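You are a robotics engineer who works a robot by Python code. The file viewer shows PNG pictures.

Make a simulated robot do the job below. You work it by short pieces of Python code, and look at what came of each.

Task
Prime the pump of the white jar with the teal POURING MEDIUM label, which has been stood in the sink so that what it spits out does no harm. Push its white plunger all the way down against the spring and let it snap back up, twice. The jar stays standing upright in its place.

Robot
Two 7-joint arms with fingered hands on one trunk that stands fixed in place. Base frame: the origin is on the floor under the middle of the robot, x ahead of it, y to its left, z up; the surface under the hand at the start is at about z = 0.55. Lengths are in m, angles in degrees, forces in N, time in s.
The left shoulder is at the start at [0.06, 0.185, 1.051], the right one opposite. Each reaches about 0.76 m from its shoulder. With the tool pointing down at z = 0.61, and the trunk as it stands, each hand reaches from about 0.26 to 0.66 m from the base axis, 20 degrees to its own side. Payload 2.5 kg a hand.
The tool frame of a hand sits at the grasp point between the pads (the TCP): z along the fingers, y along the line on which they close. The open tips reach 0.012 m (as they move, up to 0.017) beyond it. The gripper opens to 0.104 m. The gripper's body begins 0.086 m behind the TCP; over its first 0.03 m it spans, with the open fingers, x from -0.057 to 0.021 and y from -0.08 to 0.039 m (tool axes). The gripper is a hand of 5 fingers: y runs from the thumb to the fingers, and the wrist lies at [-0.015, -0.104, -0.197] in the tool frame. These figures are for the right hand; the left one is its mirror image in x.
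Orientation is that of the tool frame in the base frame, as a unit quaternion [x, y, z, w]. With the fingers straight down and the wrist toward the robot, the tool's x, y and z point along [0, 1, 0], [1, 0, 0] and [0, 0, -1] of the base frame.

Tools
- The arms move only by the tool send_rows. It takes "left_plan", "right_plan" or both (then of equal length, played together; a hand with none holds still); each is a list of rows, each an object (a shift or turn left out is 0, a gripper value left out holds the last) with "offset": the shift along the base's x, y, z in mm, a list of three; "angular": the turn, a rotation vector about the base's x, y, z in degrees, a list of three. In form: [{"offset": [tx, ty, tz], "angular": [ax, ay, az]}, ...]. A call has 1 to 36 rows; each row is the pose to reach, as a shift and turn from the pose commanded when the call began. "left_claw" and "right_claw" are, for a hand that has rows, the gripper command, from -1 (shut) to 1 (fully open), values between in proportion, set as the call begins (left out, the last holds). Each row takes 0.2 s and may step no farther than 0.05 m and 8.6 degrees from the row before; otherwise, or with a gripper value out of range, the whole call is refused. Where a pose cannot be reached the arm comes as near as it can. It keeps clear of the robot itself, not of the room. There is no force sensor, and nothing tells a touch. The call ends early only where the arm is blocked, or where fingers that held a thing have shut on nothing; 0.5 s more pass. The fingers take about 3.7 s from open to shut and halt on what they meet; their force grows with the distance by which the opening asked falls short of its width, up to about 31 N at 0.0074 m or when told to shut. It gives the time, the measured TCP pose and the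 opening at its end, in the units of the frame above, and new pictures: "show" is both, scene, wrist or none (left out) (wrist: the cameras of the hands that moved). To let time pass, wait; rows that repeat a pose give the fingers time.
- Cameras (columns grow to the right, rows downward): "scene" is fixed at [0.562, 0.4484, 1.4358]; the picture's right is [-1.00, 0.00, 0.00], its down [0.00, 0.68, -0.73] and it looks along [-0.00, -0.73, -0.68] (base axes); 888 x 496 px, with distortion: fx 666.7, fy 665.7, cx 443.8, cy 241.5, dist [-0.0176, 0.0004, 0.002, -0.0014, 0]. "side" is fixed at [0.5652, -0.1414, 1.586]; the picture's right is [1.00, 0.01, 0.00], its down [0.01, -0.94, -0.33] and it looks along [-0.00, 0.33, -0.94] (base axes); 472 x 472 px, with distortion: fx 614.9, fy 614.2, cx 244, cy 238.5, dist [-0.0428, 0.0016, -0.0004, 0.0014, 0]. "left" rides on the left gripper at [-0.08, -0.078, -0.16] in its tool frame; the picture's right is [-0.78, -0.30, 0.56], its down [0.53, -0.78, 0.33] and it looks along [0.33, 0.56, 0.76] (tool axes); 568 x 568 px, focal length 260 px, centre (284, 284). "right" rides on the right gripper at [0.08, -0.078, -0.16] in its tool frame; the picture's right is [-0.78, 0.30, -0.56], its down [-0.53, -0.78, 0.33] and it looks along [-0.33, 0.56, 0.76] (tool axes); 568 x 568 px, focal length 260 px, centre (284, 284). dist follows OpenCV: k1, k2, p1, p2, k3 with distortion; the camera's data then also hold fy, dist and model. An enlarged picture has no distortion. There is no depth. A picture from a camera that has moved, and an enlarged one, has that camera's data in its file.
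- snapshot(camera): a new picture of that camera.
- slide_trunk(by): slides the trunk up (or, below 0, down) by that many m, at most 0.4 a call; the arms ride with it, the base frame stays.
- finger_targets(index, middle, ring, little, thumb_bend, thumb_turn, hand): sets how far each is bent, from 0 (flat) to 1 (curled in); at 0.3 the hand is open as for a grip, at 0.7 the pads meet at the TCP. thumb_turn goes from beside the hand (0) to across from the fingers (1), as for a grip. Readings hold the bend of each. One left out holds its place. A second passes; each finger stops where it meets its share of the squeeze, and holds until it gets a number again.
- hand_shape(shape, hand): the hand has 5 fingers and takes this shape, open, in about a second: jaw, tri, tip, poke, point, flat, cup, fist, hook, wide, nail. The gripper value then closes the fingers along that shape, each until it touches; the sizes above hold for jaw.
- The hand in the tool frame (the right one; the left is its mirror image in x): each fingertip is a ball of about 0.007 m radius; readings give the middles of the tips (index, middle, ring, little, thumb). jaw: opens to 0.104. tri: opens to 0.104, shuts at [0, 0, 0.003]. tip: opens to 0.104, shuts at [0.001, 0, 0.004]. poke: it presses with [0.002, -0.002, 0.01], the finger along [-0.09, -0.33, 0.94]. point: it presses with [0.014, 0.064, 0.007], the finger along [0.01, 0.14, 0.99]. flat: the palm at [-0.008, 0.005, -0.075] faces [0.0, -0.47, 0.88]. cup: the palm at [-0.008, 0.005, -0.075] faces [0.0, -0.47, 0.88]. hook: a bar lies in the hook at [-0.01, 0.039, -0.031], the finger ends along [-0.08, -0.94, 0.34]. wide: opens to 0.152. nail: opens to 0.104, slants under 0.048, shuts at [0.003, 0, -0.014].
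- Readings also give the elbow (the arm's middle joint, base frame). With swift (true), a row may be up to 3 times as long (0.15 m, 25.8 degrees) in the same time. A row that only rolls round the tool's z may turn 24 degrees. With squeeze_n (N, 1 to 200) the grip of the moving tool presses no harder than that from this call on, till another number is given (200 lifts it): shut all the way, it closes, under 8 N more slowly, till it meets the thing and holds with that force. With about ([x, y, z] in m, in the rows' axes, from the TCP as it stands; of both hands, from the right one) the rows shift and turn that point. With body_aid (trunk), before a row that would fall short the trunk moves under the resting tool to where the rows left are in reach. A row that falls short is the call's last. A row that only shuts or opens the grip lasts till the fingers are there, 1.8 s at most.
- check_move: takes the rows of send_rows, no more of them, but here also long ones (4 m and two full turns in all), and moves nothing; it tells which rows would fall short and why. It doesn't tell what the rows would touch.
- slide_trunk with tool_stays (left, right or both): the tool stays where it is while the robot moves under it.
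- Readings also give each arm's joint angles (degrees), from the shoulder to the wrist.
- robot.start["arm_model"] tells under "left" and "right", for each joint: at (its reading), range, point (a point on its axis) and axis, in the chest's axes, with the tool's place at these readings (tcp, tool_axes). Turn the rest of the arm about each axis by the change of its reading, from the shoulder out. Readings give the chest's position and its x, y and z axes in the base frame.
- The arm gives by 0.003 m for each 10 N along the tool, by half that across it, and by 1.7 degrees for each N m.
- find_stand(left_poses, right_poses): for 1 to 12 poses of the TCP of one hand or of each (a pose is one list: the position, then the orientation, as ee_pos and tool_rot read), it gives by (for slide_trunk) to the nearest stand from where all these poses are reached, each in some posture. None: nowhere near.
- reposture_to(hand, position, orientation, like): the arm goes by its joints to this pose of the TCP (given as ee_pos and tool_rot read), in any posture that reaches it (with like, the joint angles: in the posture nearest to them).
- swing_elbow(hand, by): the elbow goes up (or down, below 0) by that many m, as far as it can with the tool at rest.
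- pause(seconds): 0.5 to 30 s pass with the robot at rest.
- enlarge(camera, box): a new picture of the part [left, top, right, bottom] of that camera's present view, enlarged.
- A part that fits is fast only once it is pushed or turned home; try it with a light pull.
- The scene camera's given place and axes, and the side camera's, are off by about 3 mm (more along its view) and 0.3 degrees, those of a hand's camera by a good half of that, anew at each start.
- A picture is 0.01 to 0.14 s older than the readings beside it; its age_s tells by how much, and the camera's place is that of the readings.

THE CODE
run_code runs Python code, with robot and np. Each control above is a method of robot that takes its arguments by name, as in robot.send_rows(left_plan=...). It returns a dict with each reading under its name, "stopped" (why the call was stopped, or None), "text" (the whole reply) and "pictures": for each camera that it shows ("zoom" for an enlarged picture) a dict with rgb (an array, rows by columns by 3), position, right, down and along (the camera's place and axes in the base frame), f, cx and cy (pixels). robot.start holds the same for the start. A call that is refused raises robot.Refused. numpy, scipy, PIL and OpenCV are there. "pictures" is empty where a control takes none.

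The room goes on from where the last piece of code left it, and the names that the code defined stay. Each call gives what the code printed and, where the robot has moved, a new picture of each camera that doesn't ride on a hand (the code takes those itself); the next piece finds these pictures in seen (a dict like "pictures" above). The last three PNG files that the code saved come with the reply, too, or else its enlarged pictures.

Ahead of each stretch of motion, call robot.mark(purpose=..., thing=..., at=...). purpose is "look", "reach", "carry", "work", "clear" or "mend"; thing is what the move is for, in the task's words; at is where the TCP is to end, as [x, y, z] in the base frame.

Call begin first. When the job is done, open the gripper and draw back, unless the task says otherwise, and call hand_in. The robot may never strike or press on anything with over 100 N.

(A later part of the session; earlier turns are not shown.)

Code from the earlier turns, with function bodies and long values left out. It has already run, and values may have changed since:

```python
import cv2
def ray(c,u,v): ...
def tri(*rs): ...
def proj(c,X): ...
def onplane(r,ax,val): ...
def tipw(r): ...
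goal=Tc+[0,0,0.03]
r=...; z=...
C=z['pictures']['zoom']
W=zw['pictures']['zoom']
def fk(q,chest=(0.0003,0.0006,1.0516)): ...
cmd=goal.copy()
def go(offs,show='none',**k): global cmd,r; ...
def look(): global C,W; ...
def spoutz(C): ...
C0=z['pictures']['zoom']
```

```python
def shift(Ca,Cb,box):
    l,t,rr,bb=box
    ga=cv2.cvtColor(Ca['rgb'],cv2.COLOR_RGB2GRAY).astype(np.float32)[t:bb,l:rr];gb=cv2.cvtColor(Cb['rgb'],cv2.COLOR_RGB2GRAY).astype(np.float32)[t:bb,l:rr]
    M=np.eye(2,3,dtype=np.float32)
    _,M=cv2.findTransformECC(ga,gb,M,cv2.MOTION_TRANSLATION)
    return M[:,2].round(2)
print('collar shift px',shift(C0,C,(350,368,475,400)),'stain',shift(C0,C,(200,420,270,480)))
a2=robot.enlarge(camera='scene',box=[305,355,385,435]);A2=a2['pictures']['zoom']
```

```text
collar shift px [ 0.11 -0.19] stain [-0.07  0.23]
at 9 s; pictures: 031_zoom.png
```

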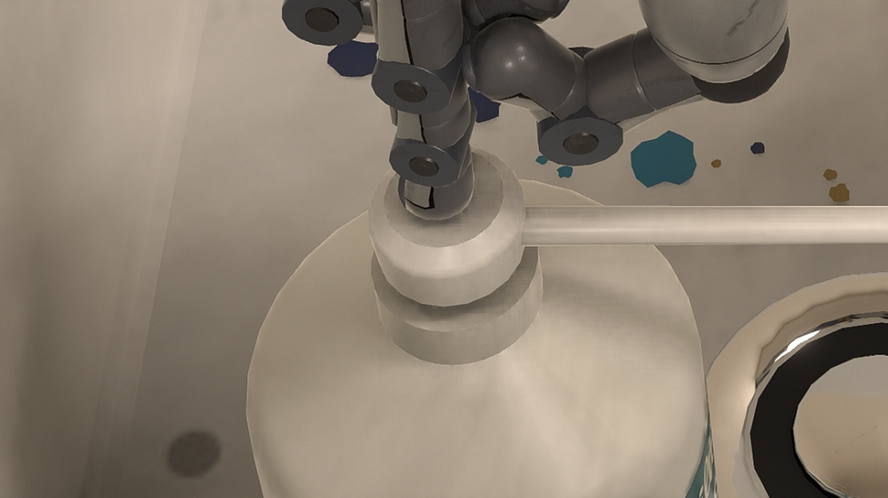

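```python
robot.mark(purpose='work',thing='white plunger of the POURING MEDIUM jar',at=(cmd+[0,0,-0.004]).tolist())
go([[0,0,-2],[0,0,-4]])
look();print(spoutz(C),shift(C0,C,(350,368,475,400)))
```

```text
stopped None cmd [ 0.6817 -0.0423  0.7262] ee [0.6836, -0.0424, 0.7434] [0.693, 0.697, 0.159, 0.092] tip [ 0.685  -0.0402  0.7408] [0.0019, 0.0004, 0.0031] [0.71, 0.93, 0.95, 0.96, 1.0, 1.0] elbow [0.3103, -0.2145, 0.9511] [-0.0027, -0.0001, 1.0516]
(np.float64(306.56), np.float64(0.7181)) [ 0.61 -0.6 ]
at 10 s; pictures: scene, side, 033_zoom.png, 034_zoom.png
```

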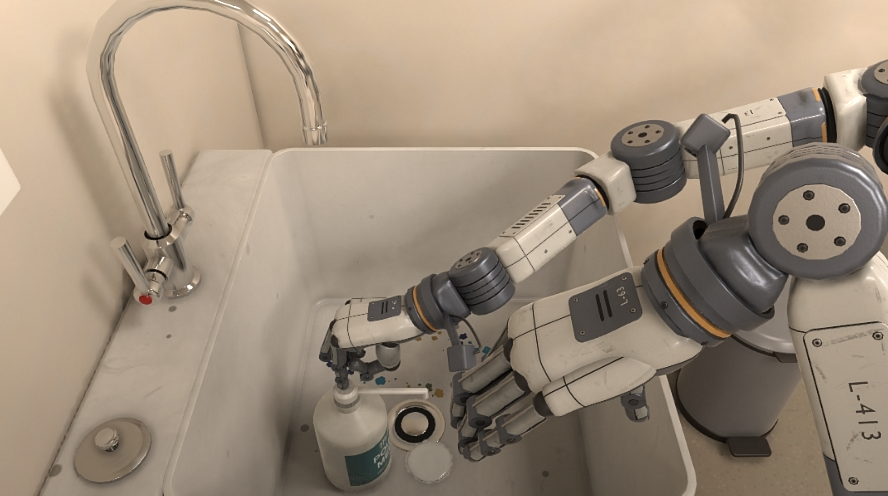

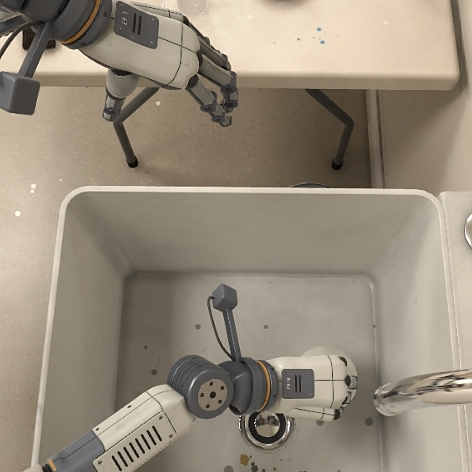

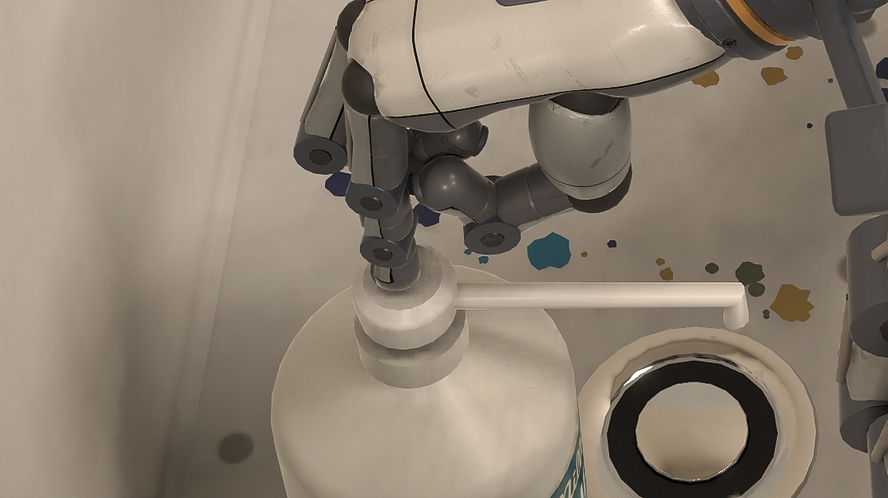

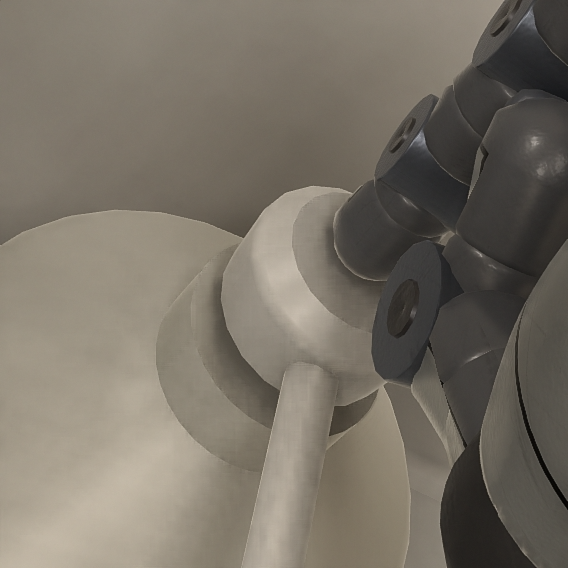

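```python
robot.mark(purpose='work',thing='white plunger of the POURING MEDIUM jar',at=(cmd+[0,0,0.049]).tolist())
go([[0,0,49]])
look();print(spoutz(C0),spoutz(C),shift(C0,C,(350,368,475,400)))
```

```text
stopped None cmd [ 0.6817 -0.0423  0.7752] ee [0.6825, -0.0425, 0.7738] [0.695, 0.697, 0.15, 0.087] tip [ 0.6873 -0.0406  0.771 ] [0.0016, 0.0036, 0.0044] [0.7, 0.93, 0.95, 0.96, 1.0, 1.0] elbow [0.3168, -0.2276, 0.9636] [0.0002, 0.0006, 1.0501]
(np.float64(263.46), np.float64(0.7406)) (np.float64(263.77), np.float64(0.7404)) [-0.17  0.07]
at 10 s; pictures: scene, side, 037_zoom.png, 038_zoom.png
```

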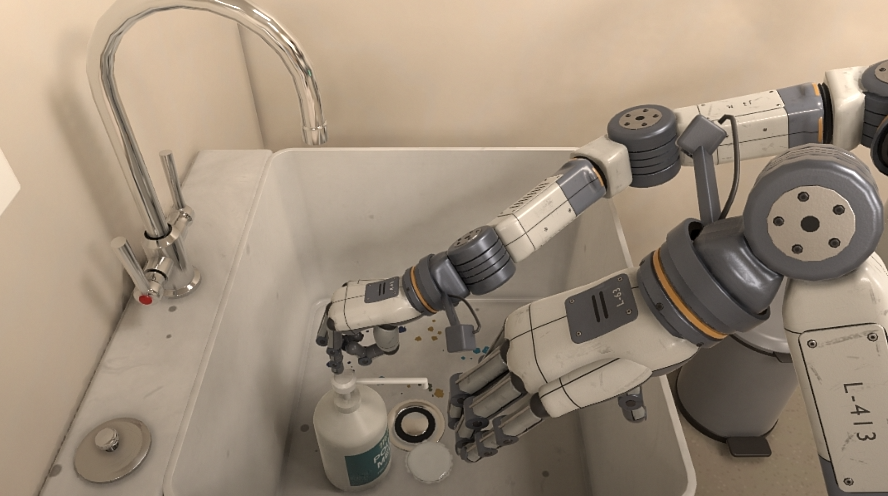

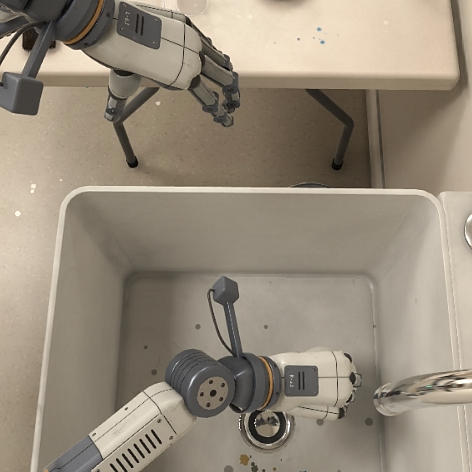

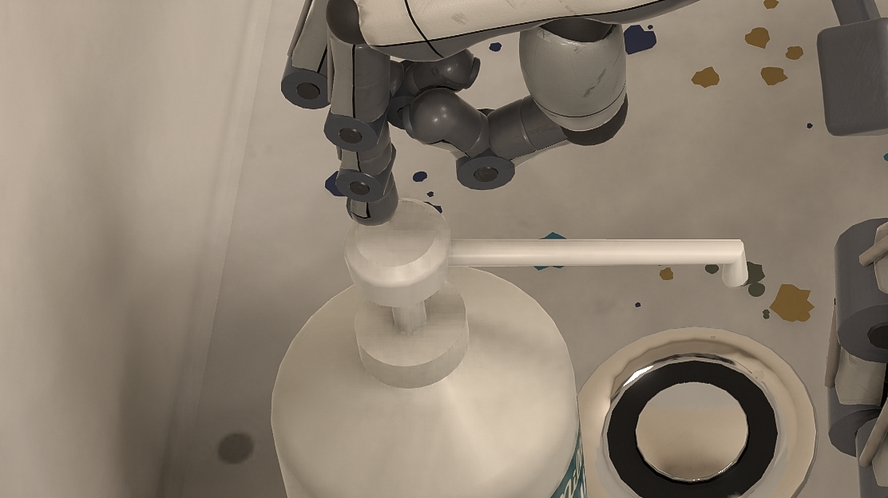

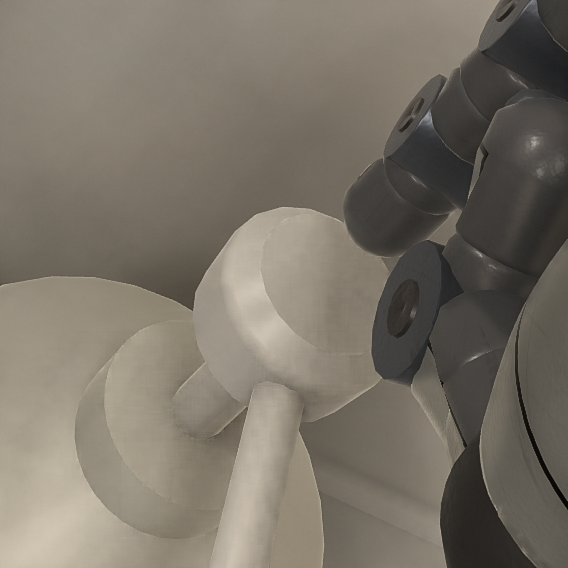

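```python
robot.mark(purpose='work',thing='white plunger of the POURING MEDIUM jar',at=(cmd+[-0.004,0.0005,-0.046]).tolist())
go([[-4,.5,-4],[-4,.5,-10],[-4,.5,-18],[-4,.5,-26],[-4,.5,-34],[-4,.5,-41],[-4,.5,-46]])
look();print(spoutz(C),shift(C0,C,(350,368,475,400)))
```

```text
stopped None cmd [ 0.6777 -0.0418  0.7292] ee [0.6783, -0.0428, 0.7425] [0.694, 0.696, 0.159, 0.091] tip [ 0.6783 -0.0403  0.7397] [0.0022, -0.001, 0.0028] [0.71, 0.93, 0.95, 0.96, 1.0, 1.0] elbow [0.3073, -0.2203, 0.9519] [-0.0025, 0.0, 1.0514]
(np.float64(306.6), np.float64(0.7181)) [-0.02 -0.02]
at 13 s; pictures: scene, side, 041_zoom.png, 042_zoom.png
```

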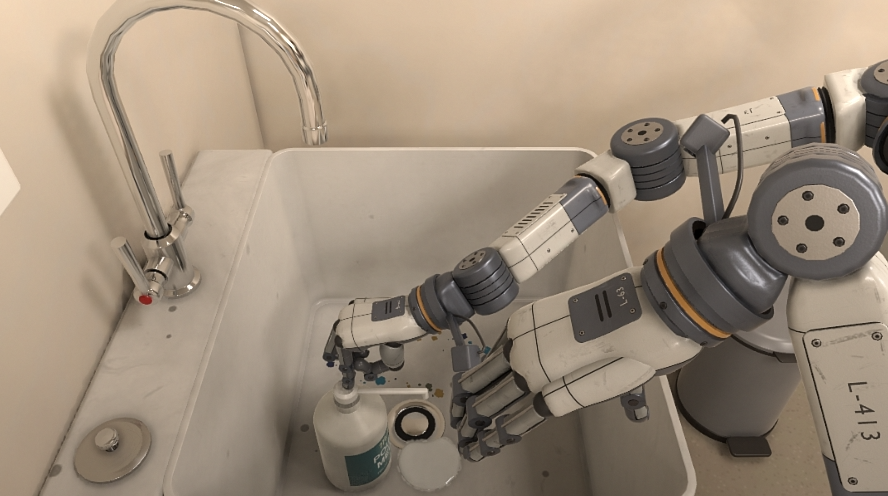

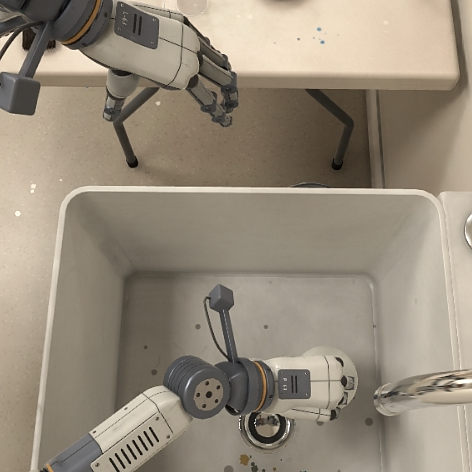

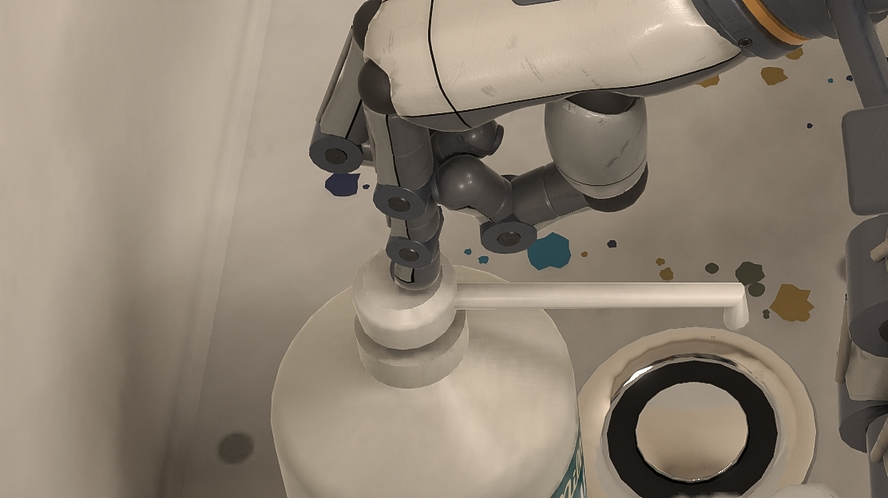

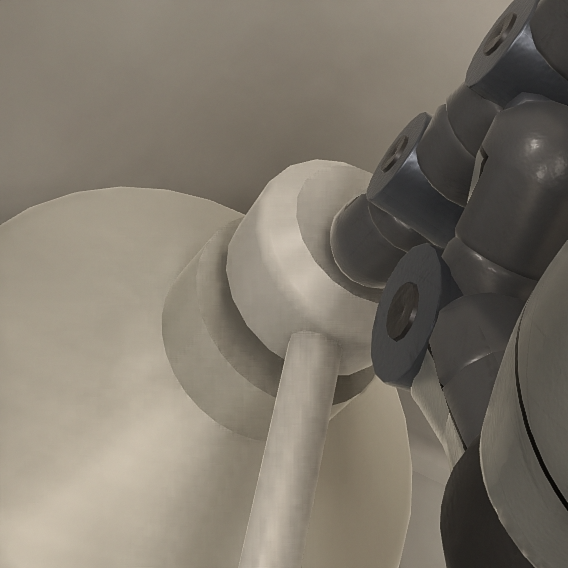

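```python
offs=[[0,0,49],[-6,-3,88],[-24,-14,124],[-52,-32,154],[-84,-52,180],[-110,-69,199],[-124,-78,209]]
robot.mark(purpose='clear',thing='white plunger of the POURING MEDIUM jar',at=(cmd+np.array(offs[-1])/1000).tolist())
go(offs)
if r['stopped'] is None:
    r=robot.hand_shape(shape='jaw',hand='right');print(r['right_grip_width'],r['right_bend'])
C=robot.enlarge(camera='scene',box=[295,320,415,440])['pictures']['zoom']
print(spoutz(C0),spoutz(C),shift(C0,C,(350,368,475,400)))
zz=robot.enlarge(camera='side',box=[245,315,375,445])
```

```text
stopped None cmd [ 0.5537 -0.1198  0.9382] ee [0.5532, -0.1187, 0.9375] [0.697, 0.696, 0.151, 0.088] tip [ 0.5552 -0.1163  0.9349] [0.0021, 0.001, 0.0033] [0.71, 0.93, 0.95, 0.96, 1.0, 1.0] elbow [0.257, -0.3703, 1.0334] [-0.0007, 0.0, 1.0512]
0.0964 [0.33, 0.34, 0.34, 0.39, 0.33, 0.98]
(np.float64(263.46), np.float64(0.7406)) (np.float64(263.46), np.float64(0.7406)) [-0.54  0.12]
at 16 s; pictures: scene, side, 046_zoom.png, 047_zoom.png
```

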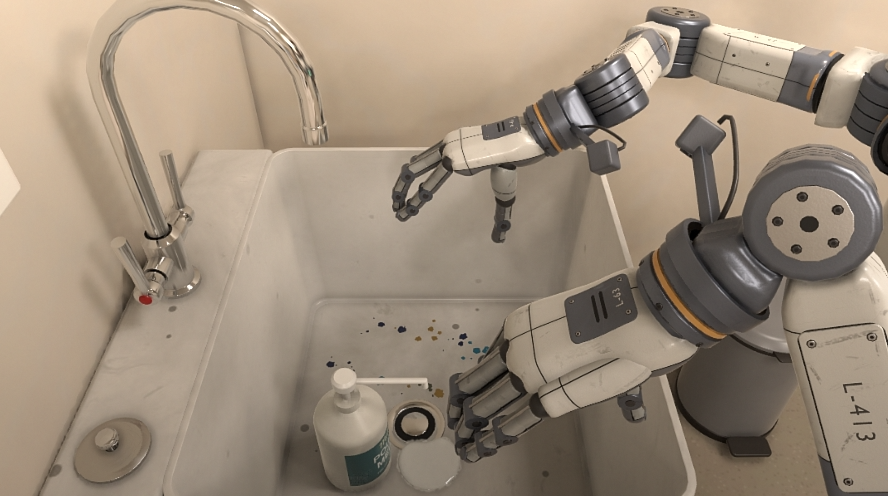

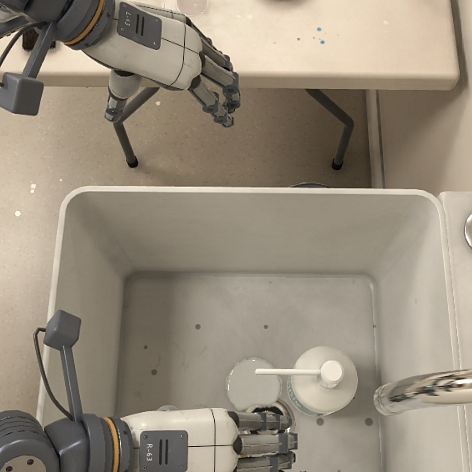

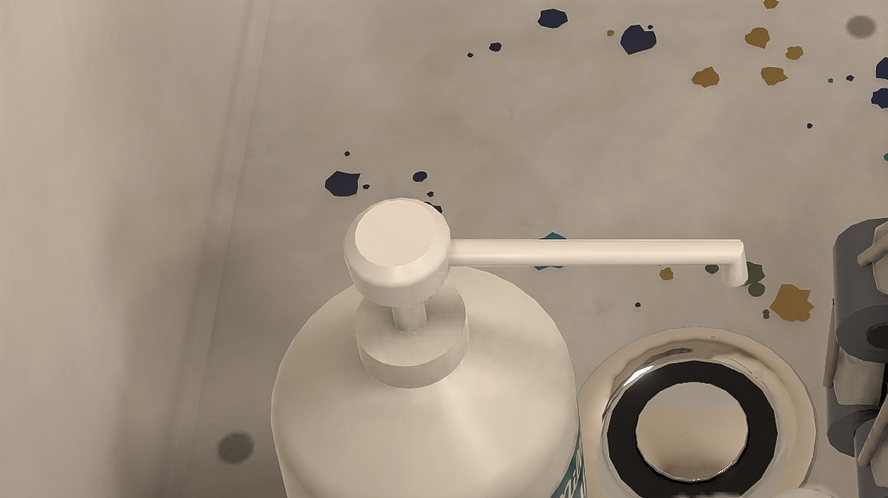

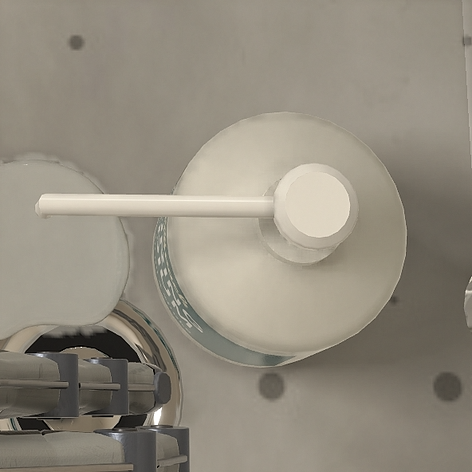

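Request:
hand_in()

```text
Handed in.
```

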